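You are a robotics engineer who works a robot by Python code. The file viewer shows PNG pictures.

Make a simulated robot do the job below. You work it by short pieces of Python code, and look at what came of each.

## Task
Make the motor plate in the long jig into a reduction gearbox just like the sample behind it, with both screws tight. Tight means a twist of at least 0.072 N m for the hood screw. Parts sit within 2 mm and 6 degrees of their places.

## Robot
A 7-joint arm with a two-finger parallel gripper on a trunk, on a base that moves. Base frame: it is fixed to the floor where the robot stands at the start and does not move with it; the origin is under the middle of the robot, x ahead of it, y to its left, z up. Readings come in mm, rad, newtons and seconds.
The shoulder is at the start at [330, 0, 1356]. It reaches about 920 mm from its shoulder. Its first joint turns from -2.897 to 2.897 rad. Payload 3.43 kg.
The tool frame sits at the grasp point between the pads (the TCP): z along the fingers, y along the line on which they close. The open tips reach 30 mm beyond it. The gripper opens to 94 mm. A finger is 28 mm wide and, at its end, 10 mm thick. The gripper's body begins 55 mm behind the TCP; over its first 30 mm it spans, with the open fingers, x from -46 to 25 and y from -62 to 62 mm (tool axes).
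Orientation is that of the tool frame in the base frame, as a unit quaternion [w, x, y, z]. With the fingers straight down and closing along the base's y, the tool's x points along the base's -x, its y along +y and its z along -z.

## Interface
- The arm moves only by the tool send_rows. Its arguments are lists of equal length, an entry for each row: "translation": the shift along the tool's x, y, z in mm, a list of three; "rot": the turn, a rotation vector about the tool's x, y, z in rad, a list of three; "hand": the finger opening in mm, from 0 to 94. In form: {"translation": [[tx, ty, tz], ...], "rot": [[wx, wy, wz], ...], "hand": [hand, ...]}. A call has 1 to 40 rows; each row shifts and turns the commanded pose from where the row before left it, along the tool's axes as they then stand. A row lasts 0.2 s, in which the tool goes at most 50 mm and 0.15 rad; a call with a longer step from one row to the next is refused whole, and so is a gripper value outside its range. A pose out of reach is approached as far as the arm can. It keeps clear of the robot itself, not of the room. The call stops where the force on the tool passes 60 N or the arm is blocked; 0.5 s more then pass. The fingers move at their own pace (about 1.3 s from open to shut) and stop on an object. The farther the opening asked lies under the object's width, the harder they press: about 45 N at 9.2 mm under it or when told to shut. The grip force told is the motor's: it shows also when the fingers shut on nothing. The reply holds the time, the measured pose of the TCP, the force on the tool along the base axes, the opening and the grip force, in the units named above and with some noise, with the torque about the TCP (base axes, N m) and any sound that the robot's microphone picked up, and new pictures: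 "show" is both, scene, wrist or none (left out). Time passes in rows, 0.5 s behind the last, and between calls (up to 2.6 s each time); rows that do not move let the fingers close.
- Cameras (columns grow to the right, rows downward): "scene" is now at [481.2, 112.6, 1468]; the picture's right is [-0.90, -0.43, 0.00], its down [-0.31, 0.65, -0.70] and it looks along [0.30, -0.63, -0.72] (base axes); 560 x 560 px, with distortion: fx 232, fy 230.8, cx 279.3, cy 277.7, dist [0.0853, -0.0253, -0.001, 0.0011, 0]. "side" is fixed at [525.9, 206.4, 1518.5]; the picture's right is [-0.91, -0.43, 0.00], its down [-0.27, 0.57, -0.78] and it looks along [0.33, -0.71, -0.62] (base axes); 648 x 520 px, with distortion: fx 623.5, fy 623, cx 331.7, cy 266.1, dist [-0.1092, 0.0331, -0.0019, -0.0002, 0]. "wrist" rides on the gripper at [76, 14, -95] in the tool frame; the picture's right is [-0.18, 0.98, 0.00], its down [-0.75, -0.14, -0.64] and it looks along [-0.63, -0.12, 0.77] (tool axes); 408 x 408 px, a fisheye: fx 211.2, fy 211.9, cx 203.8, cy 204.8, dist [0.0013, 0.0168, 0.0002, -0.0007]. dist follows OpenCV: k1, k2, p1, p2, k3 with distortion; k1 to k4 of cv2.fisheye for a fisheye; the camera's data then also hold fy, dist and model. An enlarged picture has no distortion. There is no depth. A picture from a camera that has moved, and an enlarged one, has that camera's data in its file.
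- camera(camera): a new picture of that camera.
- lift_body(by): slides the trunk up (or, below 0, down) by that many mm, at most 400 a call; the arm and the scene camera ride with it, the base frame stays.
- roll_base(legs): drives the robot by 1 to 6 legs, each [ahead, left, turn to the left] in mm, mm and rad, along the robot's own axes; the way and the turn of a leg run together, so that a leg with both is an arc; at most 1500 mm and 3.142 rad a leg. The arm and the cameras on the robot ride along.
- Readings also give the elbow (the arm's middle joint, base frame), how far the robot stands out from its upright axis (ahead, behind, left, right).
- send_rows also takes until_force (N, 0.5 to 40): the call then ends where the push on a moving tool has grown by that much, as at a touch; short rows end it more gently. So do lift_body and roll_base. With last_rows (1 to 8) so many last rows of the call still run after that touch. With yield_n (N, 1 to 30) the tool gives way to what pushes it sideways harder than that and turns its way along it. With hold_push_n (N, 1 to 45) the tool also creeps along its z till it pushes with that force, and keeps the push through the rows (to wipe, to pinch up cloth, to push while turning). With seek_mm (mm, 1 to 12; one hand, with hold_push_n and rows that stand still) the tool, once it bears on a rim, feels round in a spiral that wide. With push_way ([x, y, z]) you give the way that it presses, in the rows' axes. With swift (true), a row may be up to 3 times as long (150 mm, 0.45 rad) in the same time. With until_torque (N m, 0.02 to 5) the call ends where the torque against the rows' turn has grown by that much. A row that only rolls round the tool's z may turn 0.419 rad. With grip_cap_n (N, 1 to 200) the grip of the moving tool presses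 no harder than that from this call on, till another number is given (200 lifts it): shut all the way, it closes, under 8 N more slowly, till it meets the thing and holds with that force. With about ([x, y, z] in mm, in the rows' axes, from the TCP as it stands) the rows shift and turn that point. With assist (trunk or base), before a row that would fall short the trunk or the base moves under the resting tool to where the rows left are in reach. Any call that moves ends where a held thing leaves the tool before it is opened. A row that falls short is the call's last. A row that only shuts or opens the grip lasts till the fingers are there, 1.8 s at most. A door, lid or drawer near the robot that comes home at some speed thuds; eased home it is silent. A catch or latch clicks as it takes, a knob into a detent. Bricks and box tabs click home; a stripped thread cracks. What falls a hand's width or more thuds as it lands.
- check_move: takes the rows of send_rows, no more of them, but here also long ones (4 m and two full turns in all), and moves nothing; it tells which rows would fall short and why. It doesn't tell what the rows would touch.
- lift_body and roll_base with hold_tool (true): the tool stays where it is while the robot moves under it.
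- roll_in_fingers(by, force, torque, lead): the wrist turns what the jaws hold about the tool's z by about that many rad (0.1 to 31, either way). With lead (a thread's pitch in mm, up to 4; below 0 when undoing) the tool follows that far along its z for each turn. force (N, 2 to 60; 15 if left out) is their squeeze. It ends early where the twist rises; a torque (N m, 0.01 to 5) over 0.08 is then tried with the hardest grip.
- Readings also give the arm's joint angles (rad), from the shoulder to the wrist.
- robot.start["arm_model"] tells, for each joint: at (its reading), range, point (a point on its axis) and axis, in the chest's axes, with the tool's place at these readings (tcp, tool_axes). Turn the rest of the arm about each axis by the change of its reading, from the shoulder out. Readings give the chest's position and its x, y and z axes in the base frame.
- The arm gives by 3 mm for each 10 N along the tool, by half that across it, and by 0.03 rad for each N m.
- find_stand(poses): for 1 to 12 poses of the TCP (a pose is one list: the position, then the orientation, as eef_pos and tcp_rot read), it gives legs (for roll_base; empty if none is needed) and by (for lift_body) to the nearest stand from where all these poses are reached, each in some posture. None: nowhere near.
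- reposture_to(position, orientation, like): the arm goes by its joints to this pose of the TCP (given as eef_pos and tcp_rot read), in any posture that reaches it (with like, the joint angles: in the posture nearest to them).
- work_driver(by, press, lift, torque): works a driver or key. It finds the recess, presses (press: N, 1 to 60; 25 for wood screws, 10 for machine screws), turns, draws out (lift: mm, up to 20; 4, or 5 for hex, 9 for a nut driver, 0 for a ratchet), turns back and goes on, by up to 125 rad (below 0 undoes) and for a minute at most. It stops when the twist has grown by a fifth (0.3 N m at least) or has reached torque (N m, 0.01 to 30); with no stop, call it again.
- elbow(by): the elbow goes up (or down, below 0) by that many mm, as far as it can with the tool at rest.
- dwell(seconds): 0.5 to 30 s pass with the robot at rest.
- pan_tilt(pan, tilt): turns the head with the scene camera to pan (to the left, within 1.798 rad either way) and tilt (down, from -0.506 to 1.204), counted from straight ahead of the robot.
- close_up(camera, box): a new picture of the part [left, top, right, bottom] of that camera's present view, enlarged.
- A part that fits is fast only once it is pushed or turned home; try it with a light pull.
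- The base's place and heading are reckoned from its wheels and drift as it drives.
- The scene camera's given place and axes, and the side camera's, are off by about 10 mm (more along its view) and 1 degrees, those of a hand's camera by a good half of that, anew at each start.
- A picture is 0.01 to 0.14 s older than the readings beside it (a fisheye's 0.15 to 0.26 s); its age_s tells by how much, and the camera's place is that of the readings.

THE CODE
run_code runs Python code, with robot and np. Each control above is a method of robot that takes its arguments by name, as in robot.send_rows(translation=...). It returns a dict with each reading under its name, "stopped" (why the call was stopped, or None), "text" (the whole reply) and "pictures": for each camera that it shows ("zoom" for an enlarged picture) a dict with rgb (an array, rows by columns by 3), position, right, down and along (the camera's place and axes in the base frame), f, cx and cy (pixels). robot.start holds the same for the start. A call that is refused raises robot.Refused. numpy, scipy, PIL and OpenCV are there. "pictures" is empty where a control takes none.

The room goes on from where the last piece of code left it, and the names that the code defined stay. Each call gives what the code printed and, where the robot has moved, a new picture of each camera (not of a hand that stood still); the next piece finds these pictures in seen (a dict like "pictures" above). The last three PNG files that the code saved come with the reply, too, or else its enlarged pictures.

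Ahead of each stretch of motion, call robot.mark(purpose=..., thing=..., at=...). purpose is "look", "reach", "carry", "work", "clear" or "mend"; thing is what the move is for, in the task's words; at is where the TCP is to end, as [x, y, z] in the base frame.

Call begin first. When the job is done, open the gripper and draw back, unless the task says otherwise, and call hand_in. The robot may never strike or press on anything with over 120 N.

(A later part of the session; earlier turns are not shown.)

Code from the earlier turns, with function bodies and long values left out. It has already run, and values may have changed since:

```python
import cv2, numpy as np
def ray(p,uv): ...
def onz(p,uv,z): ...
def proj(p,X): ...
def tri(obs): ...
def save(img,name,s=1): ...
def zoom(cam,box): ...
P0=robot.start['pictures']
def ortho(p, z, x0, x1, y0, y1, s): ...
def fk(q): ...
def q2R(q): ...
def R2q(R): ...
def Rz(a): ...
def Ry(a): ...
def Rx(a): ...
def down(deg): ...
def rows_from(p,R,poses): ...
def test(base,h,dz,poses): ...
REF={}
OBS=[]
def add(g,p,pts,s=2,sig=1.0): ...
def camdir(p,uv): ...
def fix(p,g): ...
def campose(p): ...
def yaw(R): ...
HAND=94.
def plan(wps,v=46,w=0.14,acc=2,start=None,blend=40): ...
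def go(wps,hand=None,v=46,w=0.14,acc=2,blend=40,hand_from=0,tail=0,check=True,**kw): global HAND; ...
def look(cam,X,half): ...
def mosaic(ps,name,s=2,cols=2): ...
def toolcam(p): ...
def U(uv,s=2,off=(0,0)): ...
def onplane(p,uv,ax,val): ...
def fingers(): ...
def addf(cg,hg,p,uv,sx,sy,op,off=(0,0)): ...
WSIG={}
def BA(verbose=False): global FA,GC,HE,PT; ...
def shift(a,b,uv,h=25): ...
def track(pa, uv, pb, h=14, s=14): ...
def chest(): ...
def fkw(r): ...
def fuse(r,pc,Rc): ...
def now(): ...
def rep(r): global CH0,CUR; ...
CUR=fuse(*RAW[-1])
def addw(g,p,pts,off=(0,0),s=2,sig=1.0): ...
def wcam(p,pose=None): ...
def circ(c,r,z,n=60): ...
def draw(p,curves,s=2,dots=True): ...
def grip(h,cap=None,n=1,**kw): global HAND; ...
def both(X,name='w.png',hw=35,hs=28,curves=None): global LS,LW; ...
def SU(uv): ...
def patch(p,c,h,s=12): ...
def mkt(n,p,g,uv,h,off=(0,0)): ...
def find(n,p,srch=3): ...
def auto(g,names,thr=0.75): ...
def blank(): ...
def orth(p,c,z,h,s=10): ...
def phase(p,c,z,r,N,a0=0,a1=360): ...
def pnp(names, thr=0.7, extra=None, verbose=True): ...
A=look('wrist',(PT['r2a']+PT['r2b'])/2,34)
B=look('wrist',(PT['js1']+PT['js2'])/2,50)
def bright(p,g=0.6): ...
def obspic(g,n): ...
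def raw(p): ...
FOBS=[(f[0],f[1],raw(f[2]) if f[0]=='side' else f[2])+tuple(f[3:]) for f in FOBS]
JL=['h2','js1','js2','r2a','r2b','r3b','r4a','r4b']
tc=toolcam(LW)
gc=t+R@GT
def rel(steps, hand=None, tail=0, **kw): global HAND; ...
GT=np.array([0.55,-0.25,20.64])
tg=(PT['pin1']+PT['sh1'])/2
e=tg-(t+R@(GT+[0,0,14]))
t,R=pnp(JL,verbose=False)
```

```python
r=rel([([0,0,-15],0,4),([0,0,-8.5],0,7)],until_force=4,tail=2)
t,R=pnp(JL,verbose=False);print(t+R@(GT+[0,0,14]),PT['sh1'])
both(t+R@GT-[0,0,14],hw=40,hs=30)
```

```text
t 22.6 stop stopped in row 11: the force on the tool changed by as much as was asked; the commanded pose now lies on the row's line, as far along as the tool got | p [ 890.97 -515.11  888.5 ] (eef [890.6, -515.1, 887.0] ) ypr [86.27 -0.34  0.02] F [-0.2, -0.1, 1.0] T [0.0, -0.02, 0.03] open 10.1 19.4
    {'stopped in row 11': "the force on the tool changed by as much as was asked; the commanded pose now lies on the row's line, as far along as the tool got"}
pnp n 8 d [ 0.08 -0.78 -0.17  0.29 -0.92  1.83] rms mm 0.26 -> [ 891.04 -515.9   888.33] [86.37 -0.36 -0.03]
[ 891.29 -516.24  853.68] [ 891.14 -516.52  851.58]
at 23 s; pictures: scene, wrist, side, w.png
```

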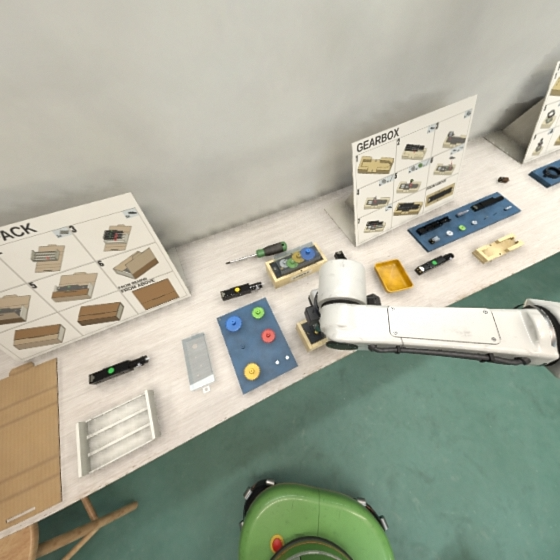

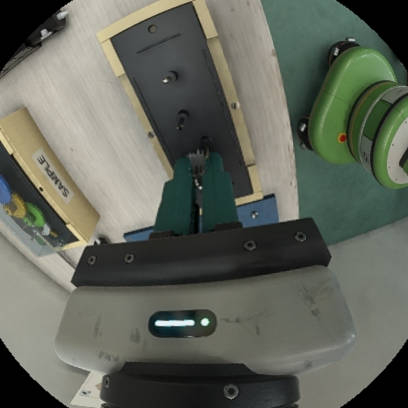

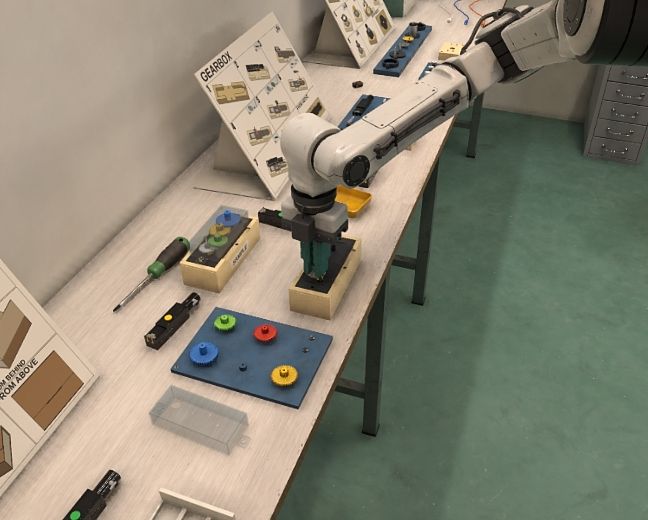

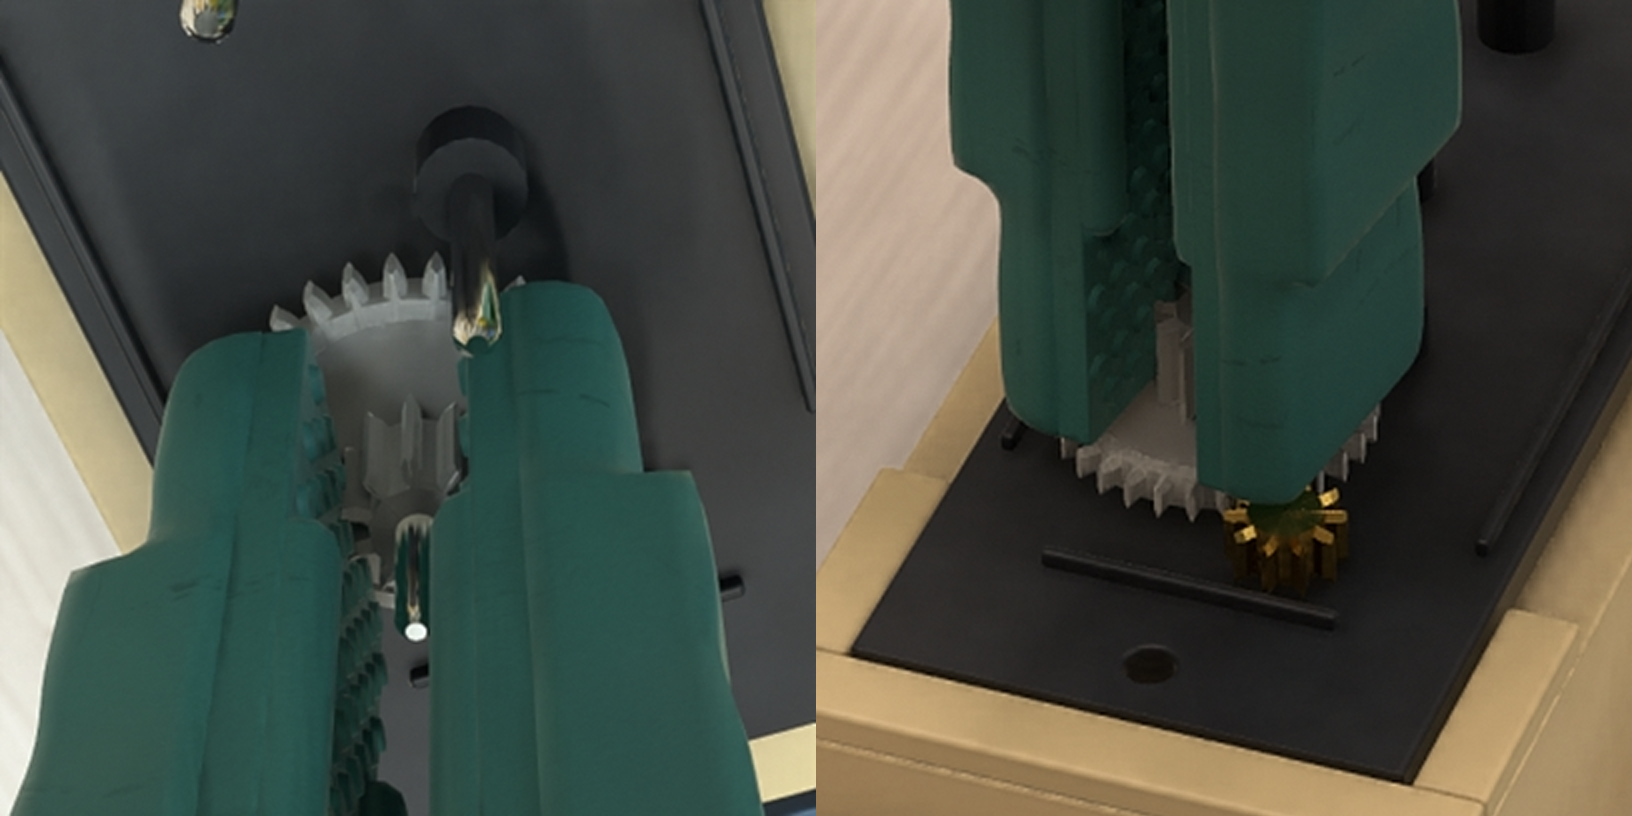

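```python
robot.mark(purpose='clear',thing='white gear',at=list(CUR[0]+[0,0,35]))
r=grip(19)
Rg=down(104.4);pg=PT['green']+Rg@[2.5,0,0]
robot.mark(purpose='reach',thing='green gear',at=list(pg+[0,0,20.7]))
p=CUR[0]
r=go([(p+[0,0,26],down(86.3)),(p+[0,0,48],None),(pg+[0,0,85],Rg),(pg+[0,0,35],Rg)],hand=24,hand_from=4,blend=25,tail=2)
t,R=pnp(['red','yellow','green','blue','mA','ms1','ms2'])
Z=fix(look('side',PT['sh1']+[0,0,8],25),'side')
c=PT['sh1']
Wz=wcam(look('wrist',PT['green'],34),(t,R))
mosaic([draw(Z,[circ(c,3.7,c[2]+14,20),circ(c,12.5,c[2]+3)])[112:928,240:1056],orth(Wz,PT['green'],PT['green'][2]-0.5,20,20)],'w.png',1)
```

```text
t 23.9 stop None | p [ 890.8  -515.31  888.25] (eef [891.0, -515.4, 887.0] ) ypr [86.28 -0.36  0.17] F [-0.1, -1.2, 0.7] T [0.01, 0.01, 0.05] open 19.4 0.1
    {'mean force': [-0.08, 0.23, 1.32]}
t 26.0 stop None | p [ 989.34 -380.73  863.42] (eef [988.8, -381.1, 862.9] ) ypr [104.28  -0.03   0.05] F [0.0, 0.4, 1.0] T [0.03, -0.03, 0.01] open 24.3 0.1
    {'mean force': [0.19, 0.15, -0.31]}
red [ 0.96 -1.26] 0.97; yellow [ 1.79 -1.99] 0.99; green [ 0.13 -1.34] 0.97; blue [-0.42 -1.94] 0.43; mA [ 2.19 -2.22] 0.99; ms1 [ 2.97 -2.76] 0.22; ms2 [-0.24 -0.76] 0.62; 
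pnp n 3 d [-0.13  0.59  1.26  0.44  1.28  0.85] rms mm 0.07 -> [ 989.21 -380.15  864.68] [104.32  -0.07   0.11]
at 26 s; pictures: scene, wrist, side, w.png
```

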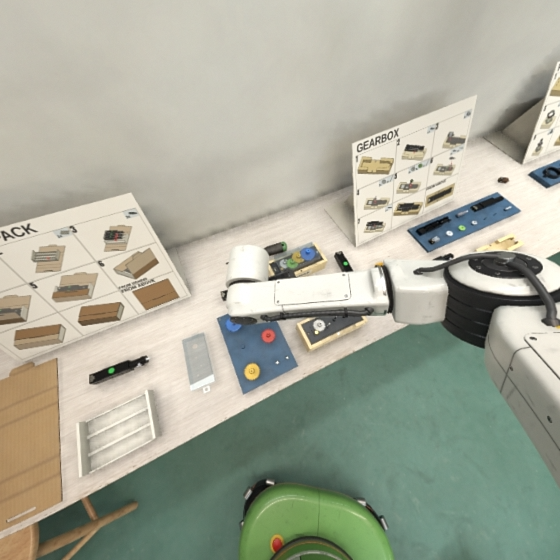

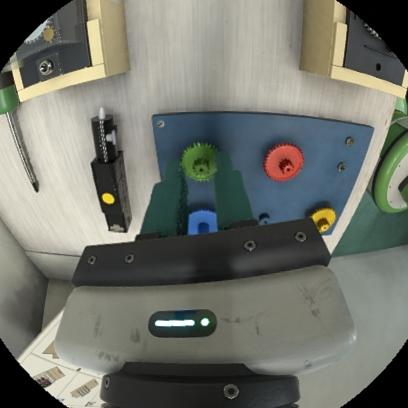

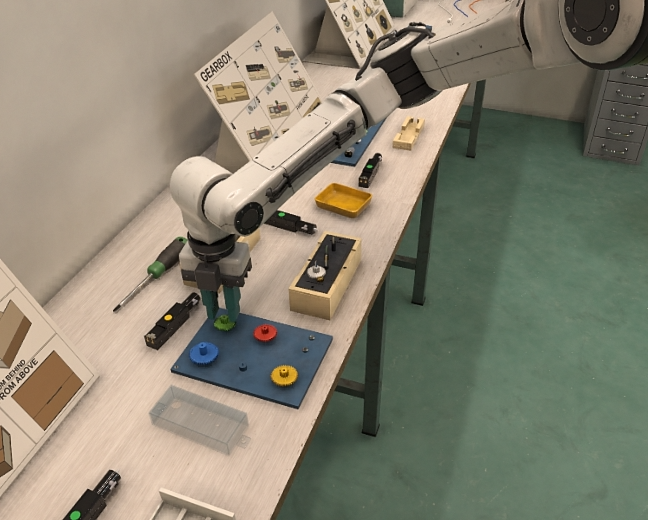

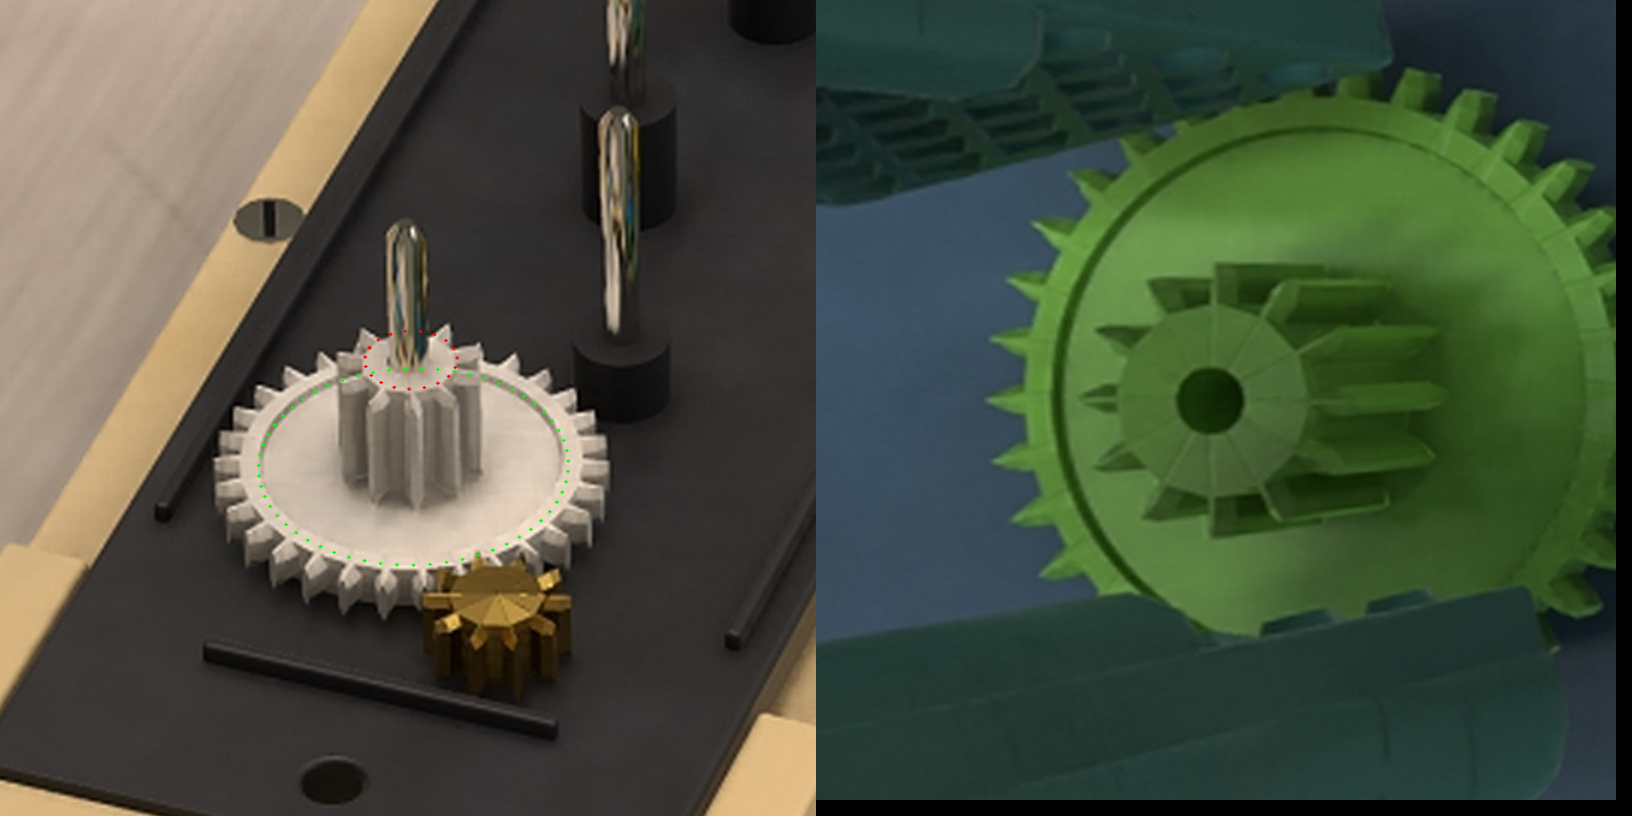

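```python
def scn(X,half=24):
    u,v=proj(fix(REF['s2'],'s2'),X);return fix(zoom('scene',[u-half,v-half,u+half,v+half]),'s2')
Q=scn(PT['pin1'])
print('white wheel',phase(Q,PT['sh1'],854,[14.9,15.2,15.5],30),phase(Z,PT['sh1'],854,[14.9,15.2,15.5],30),'pinion',phase(Q,PT['sh1'],864.7,[4.7,5.2],10),phase(Z,PT['sh1'],864.7,[4.7,5.2],10))
o1=orth(Q,PT['sh1'],865,10,20);o2=orth(Z,PT['sh1'],865,10,20)
e=pg+[0,0,20.7]-t
r=rel([(e*0.25,0,1),(e*0.5,0,1),(e*0.25,0,1)])
r=grip(0,cap=18)
t,R=pnp(['red','yellow','blue','mA','mB','ms2'],thr=0.6)
GT=R.T@(PT['green']-t);print('gear top in tool',GT)
LW=wcam(look('wrist',PT['green'],34),(t,R))
mosaic([draw(LW,[circ(PT['green'],1.6,PT['green'][2],12)]),np.vstack([o1,o2])],'w.png',1)
```

```text
white wheel (30, -0.21, 0.4) (30, -0.03, 0.2) pinion (10, 14.88, 0.17) (10, 12.37, 0.46)
t 26.9 stop None | p [ 989.99 -381.56  850.46] (eef [989.6, -382.5, 850.3] ) ypr [104.19  -0.06   0.06] F [-1.1, -0.3, 1.8] T [0.03, 0.0, -0.03] open 24.3 0.0
t 28.4 stop None | p [ 989.57 -381.92  850.37] (eef [989.6, -382.7, 850.7] ) ypr [104.29  -0.05   0.24] F [-0.7, 0.1, 1.6] T [0.0, 0.02, -0.01] open 12.8 14.2
    {'mean force': [-0.88, -0.22, 1.95]}
red [-0.25 -0.47] 0.97; yellow [-0.01 -0.6 ] 0.99; blue [3.33 0.91] 0.36; mA [ 0.01 -0.63] 0.99; mB [-2.    1.36] 0.01; ms2 [-0.88 -0.42] 0.64; 
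pnp n 4 d [ 0.66  0.16  0.6  -0.18 -0.37  0.81] rms mm 0.05 -> [ 990.23 -381.76  850.97] [104.34  -0.04   0.22]
gear top in tool [-3.32  0.59 21.04]
at 28 s; pictures: scene, wrist, side, w.png
```

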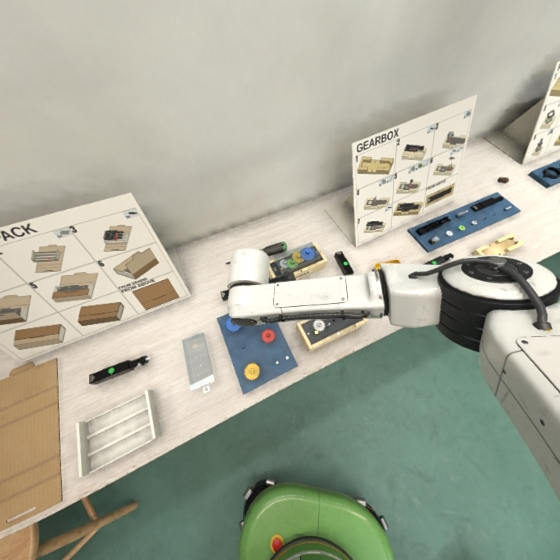

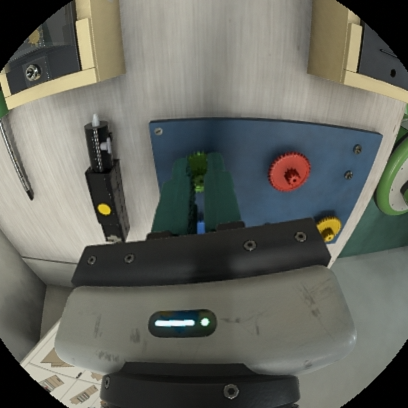

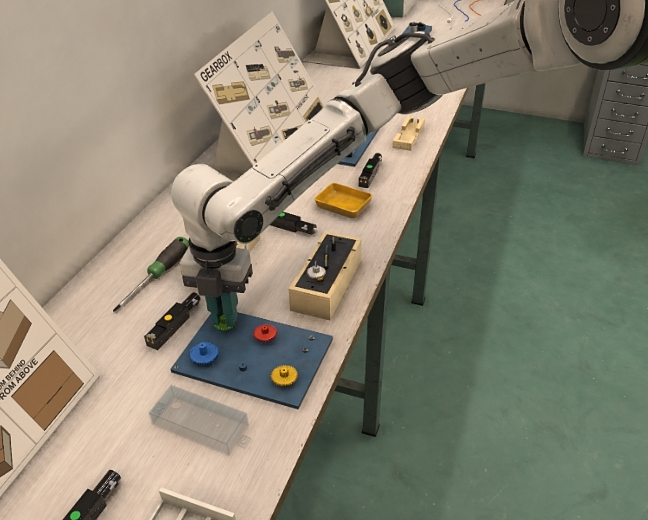

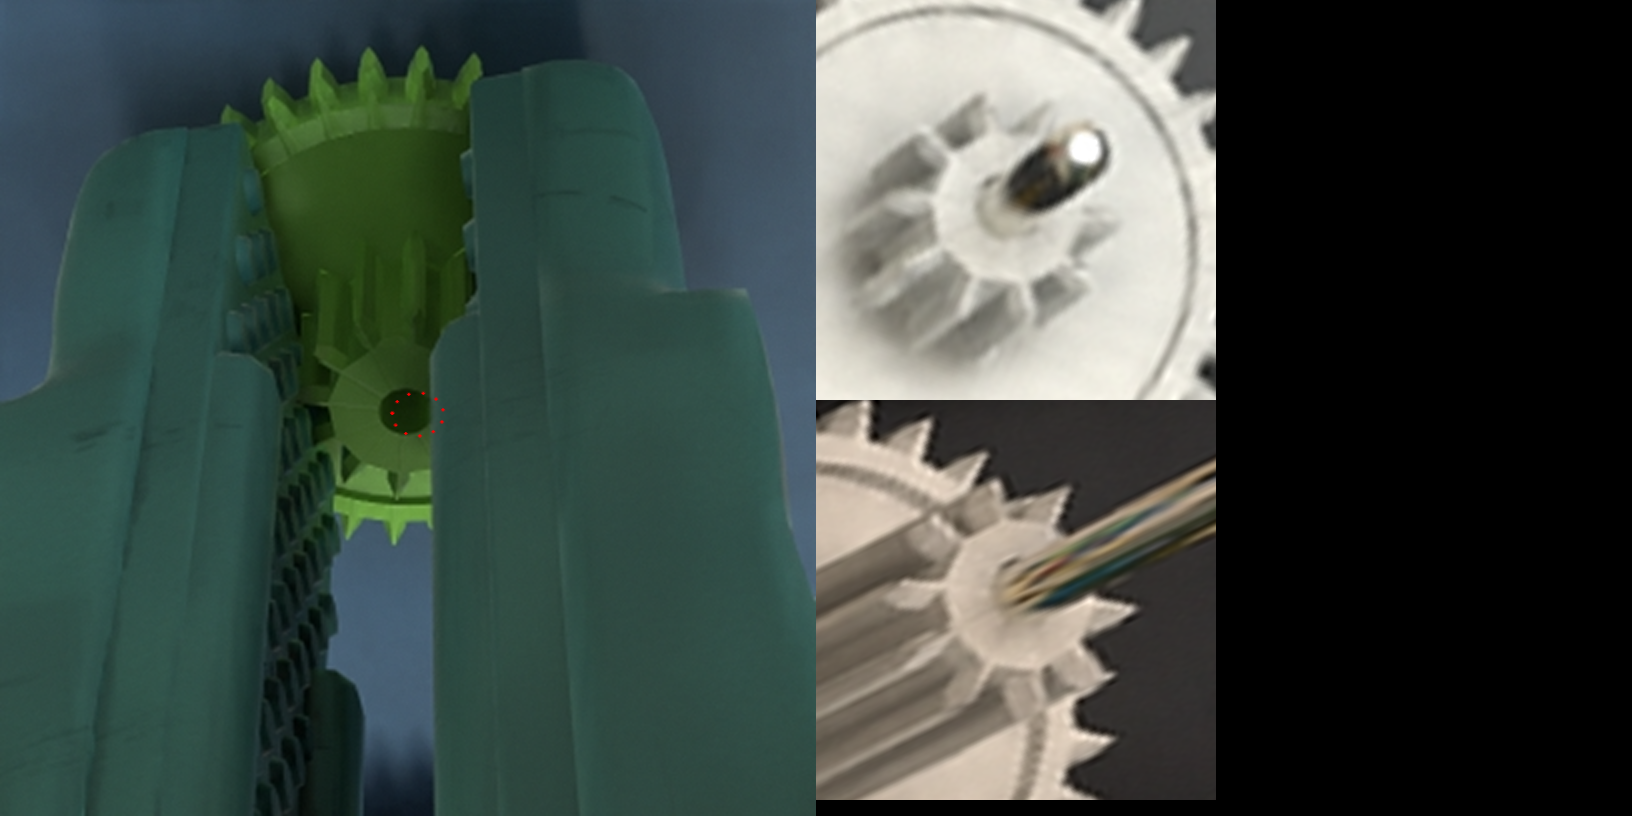

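```python
GT=onz(toolcam(LW),U((405,411)),GT[2]);print(GT)
def carry(name,k,yw,H=14):
    global tg,t,R
    tg=(PT['pin%d'%k]+PT['sh%d'%k])/2;Rg=down(yw);o=-Rg@(GT+[0,0,H])
    robot.mark(purpose='carry',thing=name+' gear',at=list(np.r_[tg[:2],PT['sh%d'%k][2]]+o))
    p=CUR[0];h=np.r_[tg[:2],882.3]+o
    r=go([(p+[0,0,14],None),(p+[0,0,40],None),(np.r_[(p[:2]+h[:2])/2,930],Rg),(h+[0,0,12],Rg),(h,None)],v=40,acc=3,blend=30,tail=2)
    return where(H)
def where(H=14):
    global t,R
    t,R=pnp(JL,verbose=False);b=t+R@(GT+[0,0,H]);e=(tg-b)[:2];print('bottom',b,'to go',e)
    return e
e=carry('green',2,88.6)
gc=t+R@GT
both(gc-[0,0,14],hw=40,hs=30,curves=[circ(gc,1.6,gc[2],12),circ(gc,18,gc[2]-14)])
```

```text
[-2.97 -0.14 21.04]
t 30.9 stop None | p [ 880.95 -539.08  917.35] (eef [880.5, -539.8, 916.5] ) ypr [88.59  0.32 -0.1 ] F [0.3, -1.0, -0.2] T [0.01, -0.01, 0.02] open 12.8 15.7
    {'mean force': [-0.2, 0.28, -0.76]}
pnp n 7 d [ 1.25 -0.54  0.48  0.59  0.14  2.59] rms mm 0.19 -> [ 882.19 -539.62  917.83] [88.74  0.29 -0.09]
bottom [ 882.45 -536.83  882.78] to go [-0.37  0.24]
at 31 s; pictures: scene, wrist, side, w.png
```

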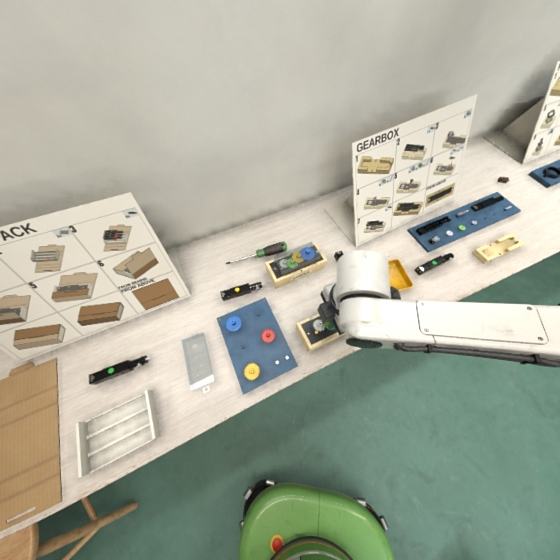

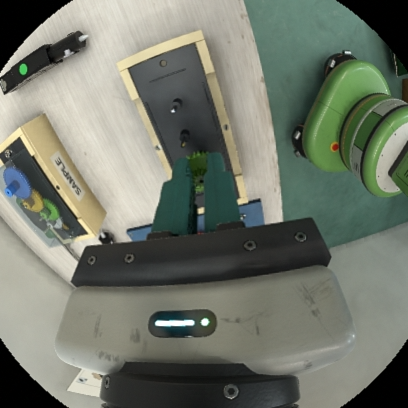

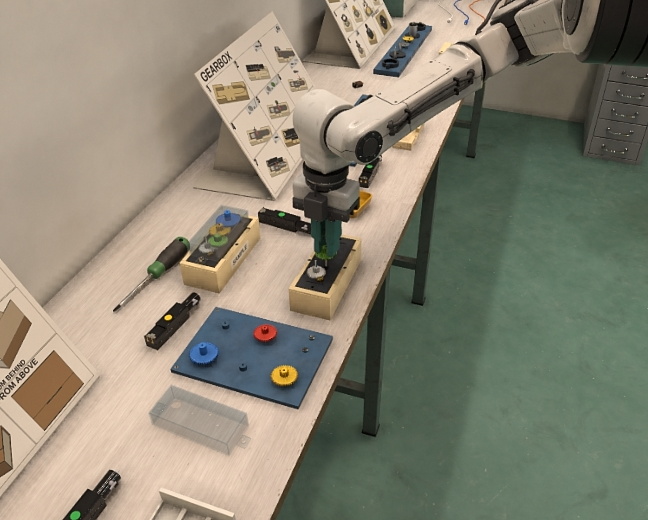

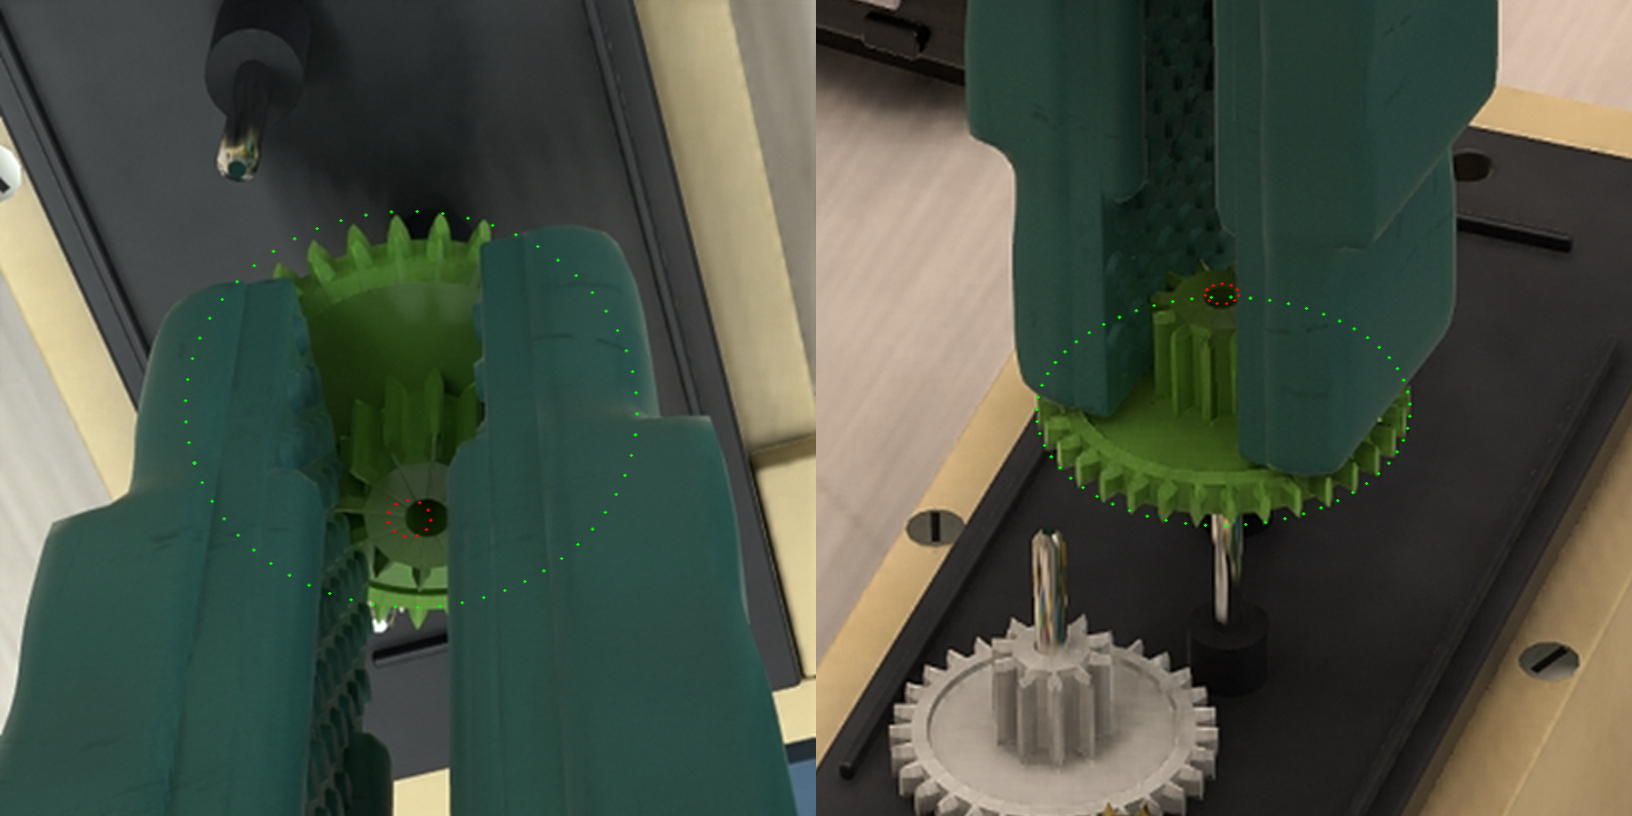

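```python
def both(X,name='w.png',hw=35,hs=28,curves=None,pose=None):
    global LW,LS
    LW=wcam(look('wrist',X,hw),pose);LS=fix(look('side',X,hs),'side')
    a=draw(LW,curves or []);b=draw(LS,curves or [])[112:928,240:1056]
    mosaic([a,b],name,1)
r=rel([([e[0]*.6,e[1]*.6,-1.5],0,1),([0,0,-5],0,4),([0,0,-9],0,3),([0,0,-4],0,3),([0,0,-5],0,2),([0,0,-4.5],0,4)],until_force=4,tail=2)
e=where();gc=t+R@GT
both(gc-[0,0,14],hw=40,hs=30,curves=[circ(gc,1.6,gc[2],12),circ(gc,18,gc[2]-14)],pose=(t,R))
```

```text
t 34.4 stop stopped in row 15: the force on the tool changed by as much as was asked; the commanded pose now lies on the row's line, as far along as the tool got | p [ 881.72 -539.46  892.27] (eef [881.6, -539.9, 890.9] ) ypr [88.56  0.32 -0.15] F [-0.7, -0.5, 1.4] T [-0.01, -0.02, -0.01] open 12.8 15.9
    {'stopped in row 15': "the force on the tool changed by as much as was asked; the commanded pose now lies on the row's line, as far along as the tool got"}
pnp n 7 d [ 0.9   0.24 -0.68  0.45 -1.25 -2.69] rms mm 0.21 -> [ 882.62 -539.22  891.59] [88.41  0.29 -0.22]
bottom [ 882.97 -536.44  856.54] to go [-0.9  -0.15]
at 34 s; pictures: scene, wrist, side, w.png
```

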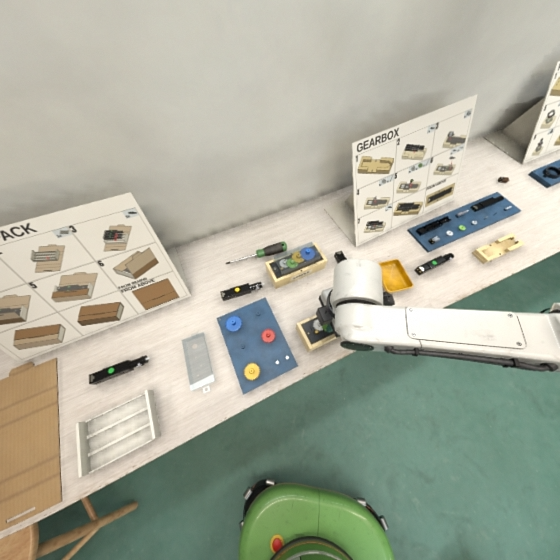

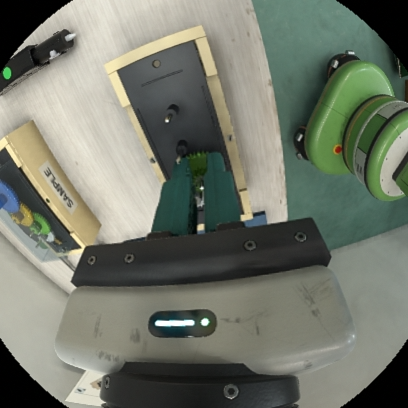

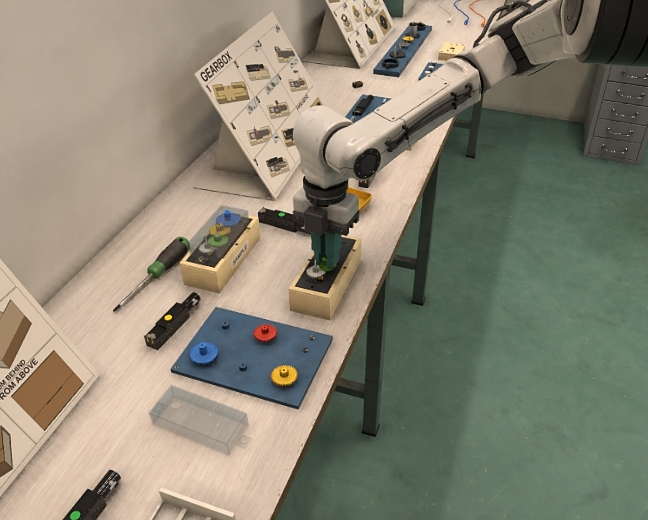

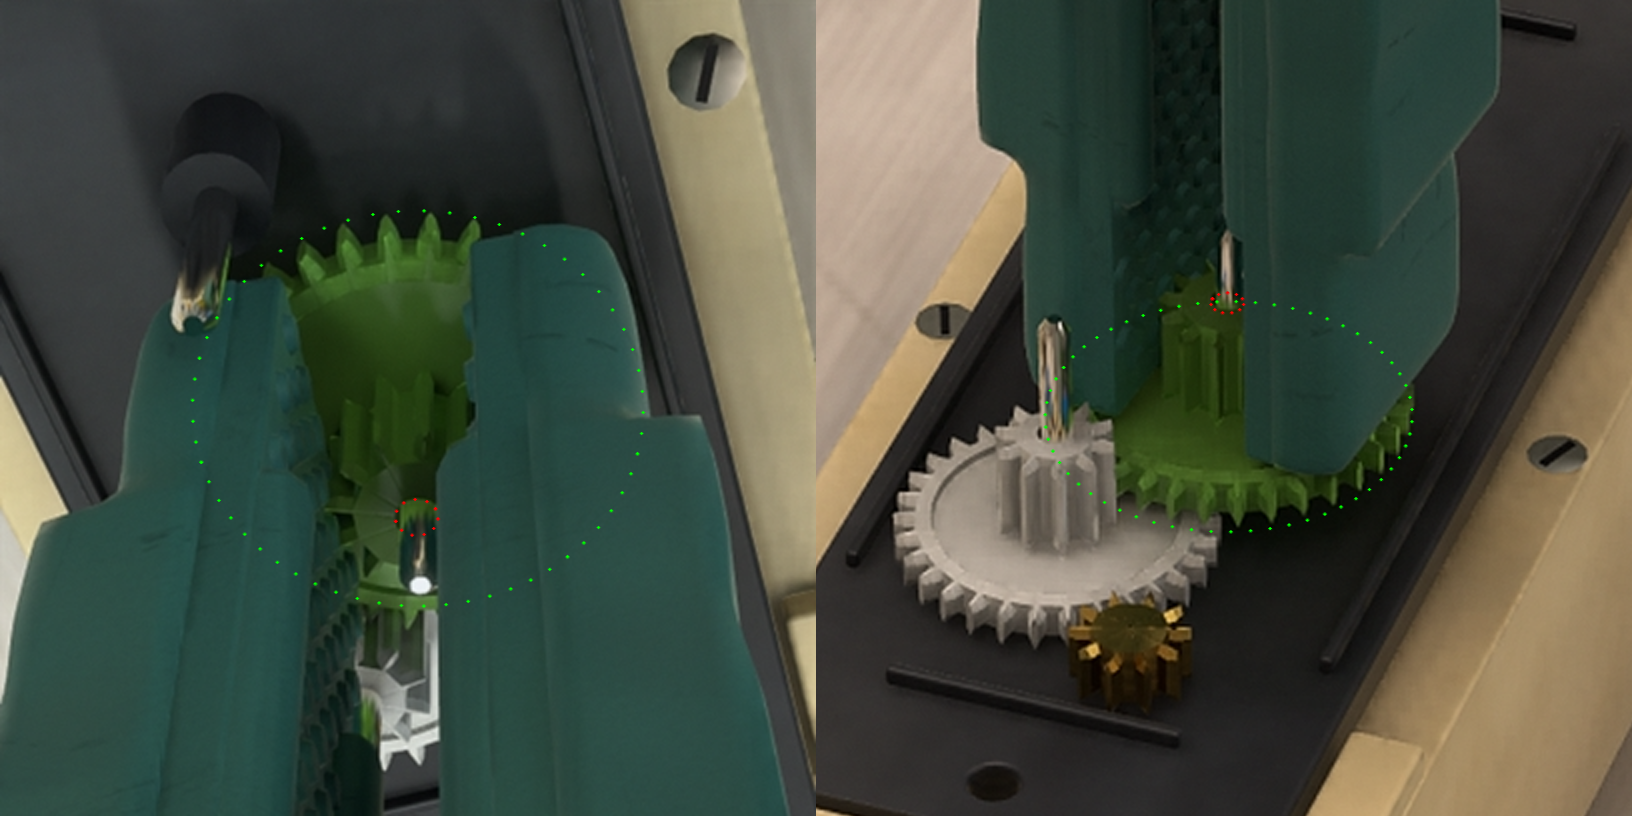

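```python
robot.mark(purpose='clear',thing='green gear',at=list(CUR[0]+[0,0,35]))
r=grip(21)
Rg=down(86);pg=PT['yellow']+Rg@[2.5,0,0]
robot.mark(purpose='reach',thing='yellow gear',at=list(pg+[0,0,20.7]))
p=CUR[0]
r=go([(p+[0,0,24],down(88.5)),(p+[0,0,44],None),(pg+[0,-10,80],Rg),(pg+[0,0,35],Rg)],hand=24,hand_from=4,blend=25,tail=2)
t,R=pnp(['red','yellow','blue','mA','ms1','ms2'],thr=0.6)
c=PT['sh2'];Z=fix(look('side',c+[0,0,8],25),'side')
Wz=wcam(look('wrist',PT['yellow'],34),(t,R))
mosaic([draw(Z,[circ(c,4.7,c[2]+14,20),circ(c,14.5,c[2]+3)])[112:928,240:1056],orth(Wz,PT['yellow'],PT['yellow'][2]-0.5,20,20)],'w.png',1)
print(phase(Z,c,c[2]+13,[5.7,6.2],12),phase(Wz,PT['yellow'],PT['yellow'][2]-1,[5.7,6.2],12))
SW=[wcam(look('wrist',PT[n],34),(t,R)) for n in ('scr1','scr2')]
```

```text
t 35.2 stop None | p [ 881.79 -539.4   891.83] (eef [881.8, -540.0, 890.5] ) ypr [88.6   0.33 -0.07] F [-0.7, -0.5, 0.3] T [0.0, -0.01, 0.03] open 20.6 0.0
    {'mean force': [-0.22, -0.09, 0.59]}
t 37.5 stop None | p [ 847.3  -319.79  865.88] (eef [848.3, -320.3, 865.7] ) ypr [86.28  0.06 -0.29] F [0.5, 0.5, 0.2] T [-0.01, -0.01, -0.02] open 23.3 0.1
    {'mean force': [0.05, 0.14, -0.36]}
red [-0.13  0.77] 0.96; yellow [-0.38  0.89] 0.94; blue [-0.08  0.93] 0.99; mA [-0.36  1.08] 0.99; ms1 [0.34 1.15] 0.95; ms2 [0.18 0.69] 0.97; 
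pnp n 6 d [ 0.4  -0.76 -0.32 -0.35  0.81  0.39] rms mm 0.08 -> [ 847.7  -320.55  865.56] [86.3   0.08 -0.25]
(12, 7.6, 0.01) (12, -7.64, 0.05)
at 38 s; pictures: scene, wrist, side, w.png
```

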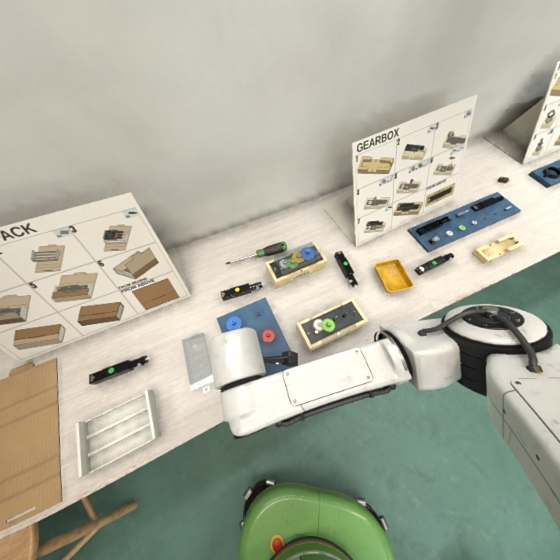

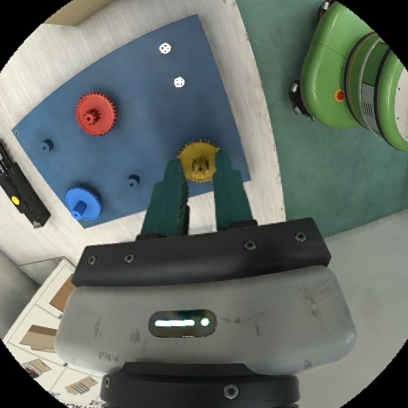

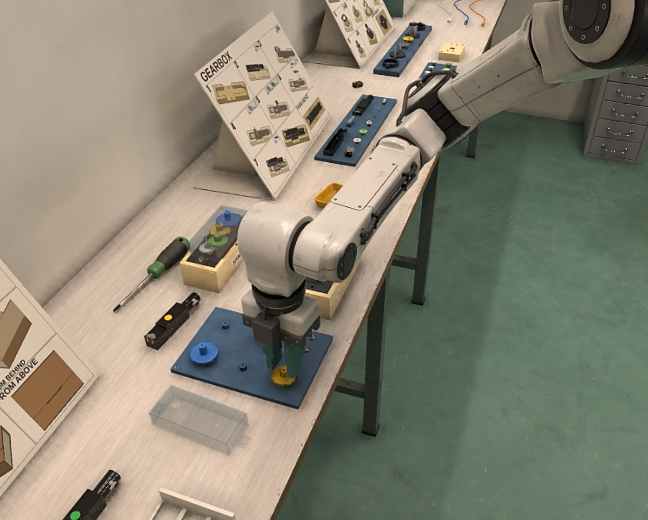

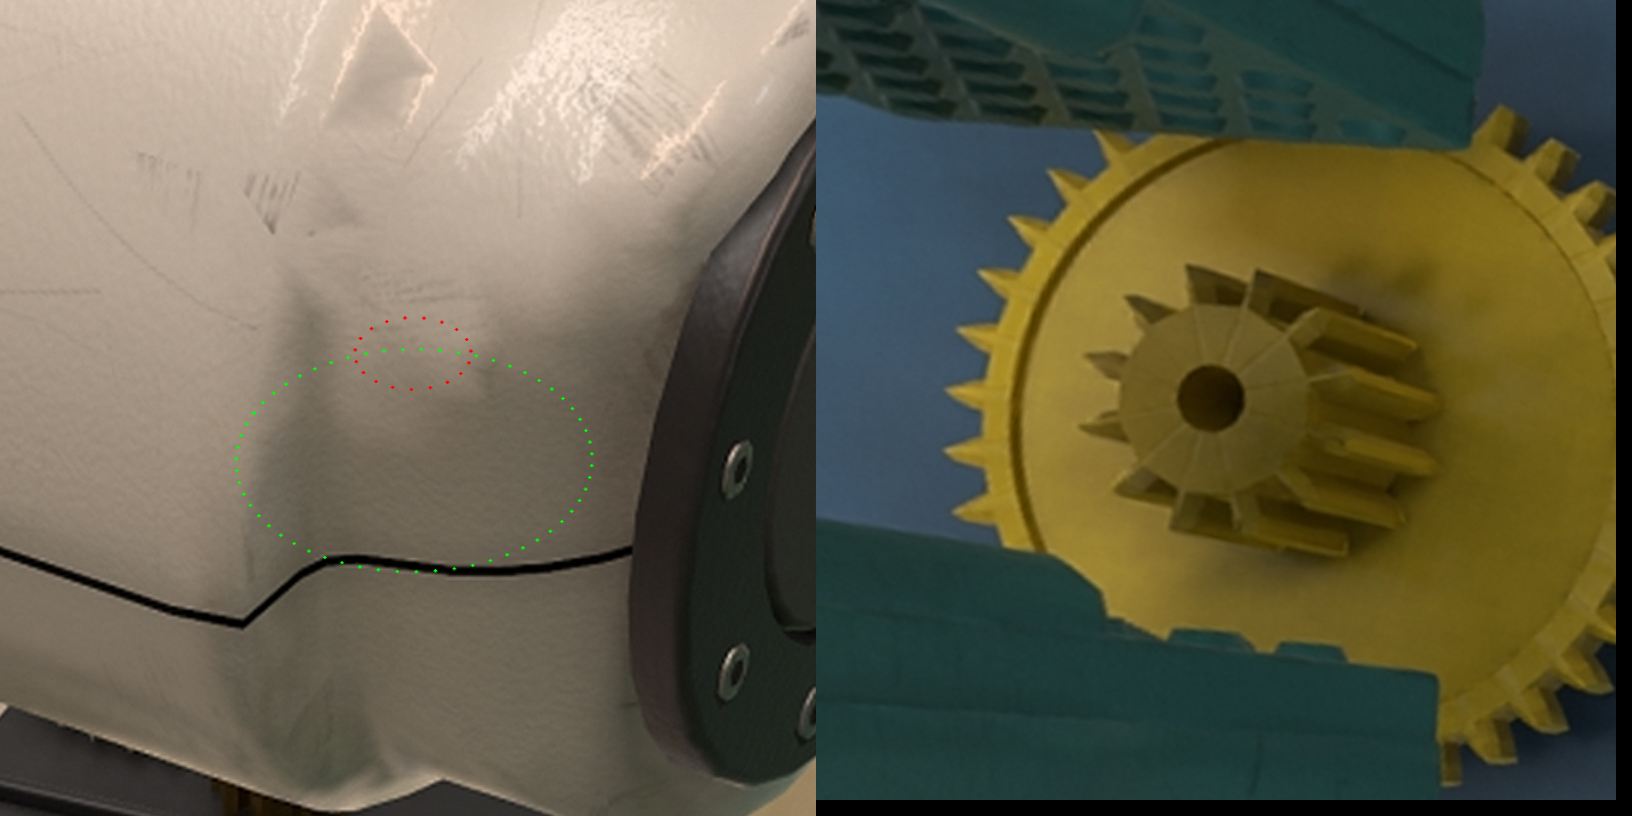

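```python
for n,q in zip(('scr1','scr2'),SW): REF['w_'+n]=q
e=pg+[0,0,20.9]-t
r=rel([(e*0.25,0,1),(e*0.5,0,1),(e*0.25,0,1)])
r=grip(0,cap=18)
t,R=pnp(['red','blue','mA','ms1','ms2'],thr=0.6)
GT=R.T@(PT['yellow']-t);print('gear top in tool',GT)
LW=wcam(look('wrist',PT['yellow'],34),(t,R))
Q=scn(PT['pin2']);c=PT['sh2']
print('green wheel',phase(Q,c,c[2]+2,[16.9,17.2,17.5],34,120,360),'pinion',phase(Q,c,c[2]+13,[5.7,6.2],12))
mosaic([draw(LW,[circ(PT['yellow'],1.6,PT['yellow'][2],12)]),draw(Q,[circ(c,4.7,c[2]+14,20),circ(c,14.5,c[2]+3)])[152:968,152:968]],'w.png',1)
```

```text
t 38.5 stop None | p [ 848.51 -322.65  851.22] (eef [848.2, -323.2, 849.6] ) ypr [86.25 -0.02 -0.3 ] F [0.3, -0.1, -0.3] T [-0.02, 0.01, -0.03] open 23.3 0.0
t 40.0 stop None | p [ 848.56 -322.71  851.22] (eef [848.2, -323.0, 849.9] ) ypr [85.71 -0.03 -0.09] F [-1.3, 0.4, 1.3] T [0.02, 0.01, 0.02] open 12.5 15.5
    {'mean force': [-0.36, 0.11, 0.52]}
red [-0.28  0.27] 0.96; blue [-0.35 -0.15] 0.99; mA [0.02 0.59] 0.99; ms1 [ 0.14 -0.05] 0.92; 
pnp n 4 d [ 0.07 -0.47  0.06 -0.17 -0.16  3.22] rms mm 0.09 -> [ 848.64 -323.18  851.28] [85.89 -0.02 -0.1 ]
gear top in tool [-3.55  0.4  21.33]
green wheel (34, 3.38, 0.15) pinion (12, 6.23, 0.21)
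at 40 s; pictures: scene, wrist, side, w.png
```

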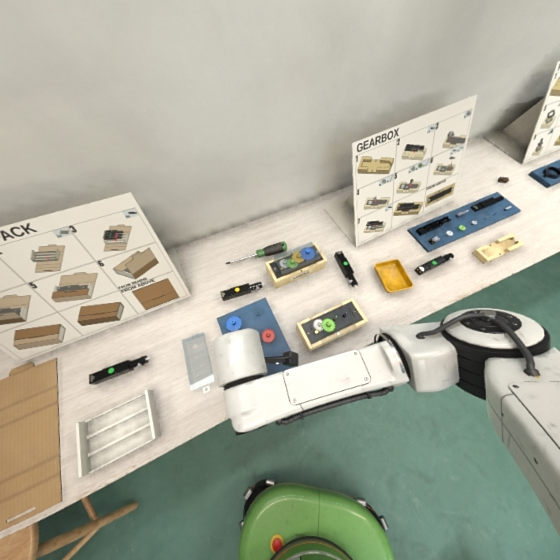

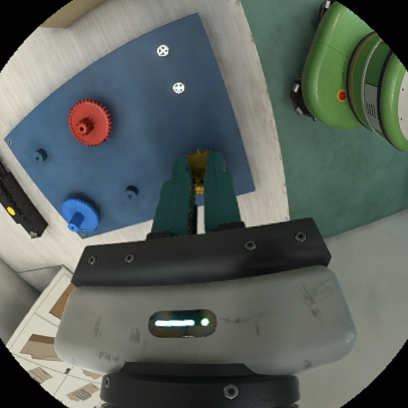

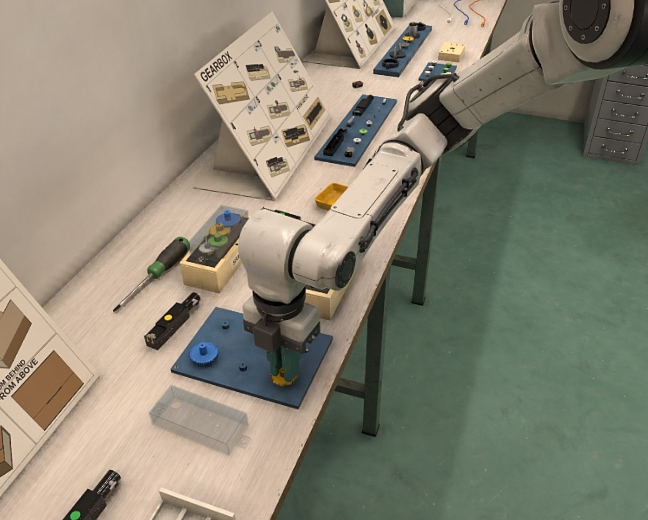

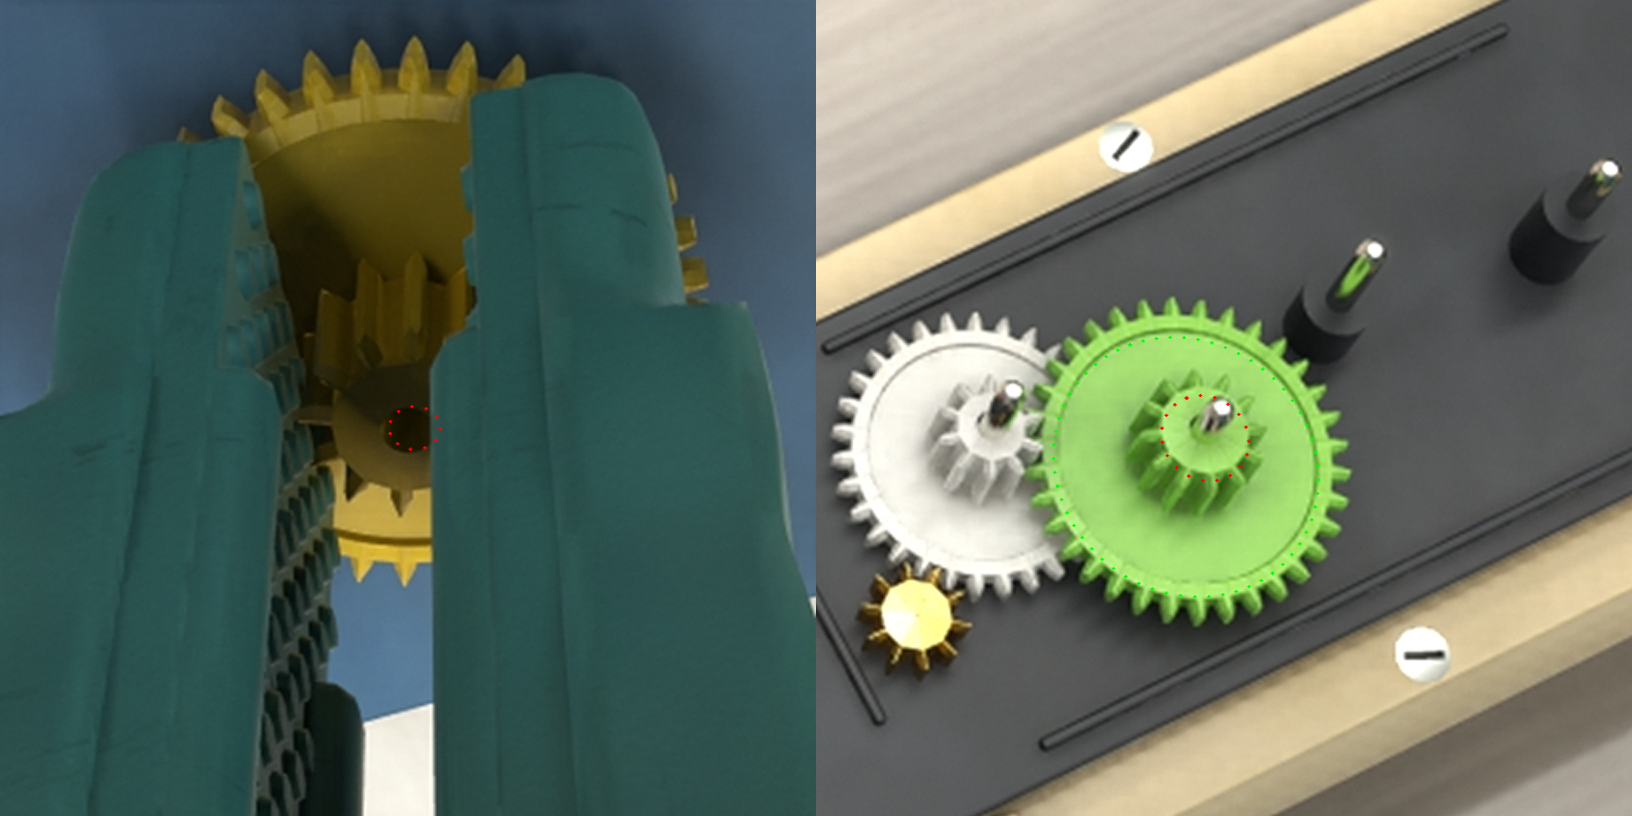

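```python
GT=onz(toolcam(LW),U((409,429)),GT[2]);print(GT)
e=carry('yellow',3,85.9)
gc=t+R@GT
both(gc-[0,0,14],hw=40,hs=30,curves=[circ(gc,1.6,gc[2],12),circ(gc,20,gc[2]-14)],pose=(t,R))
```

```text
[-3.59  0.04 21.33]
t 42.7 stop None | p [ 895.22 -563.47  916.24] (eef [895.0, -563.2, 915.3] ) ypr [86.22 -0.03 -0.22] F [0.9, 0.5, -0.8] T [0.02, 0.02, 0.04] open 12.5 15.0
    {'mean force': [-0.11, -0.14, -0.23]}
pnp n 7 d [ 0.74  0.73  0.59  0.74 -0.61  2.19] rms mm 0.26 -> [ 895.96 -562.74  916.83] [86.34 -0.07 -0.25]
bottom [ 896.31 -559.11  881.51] to go [-3.81 -0.48]
at 43 s; pictures: scene, wrist, side, w.png
```

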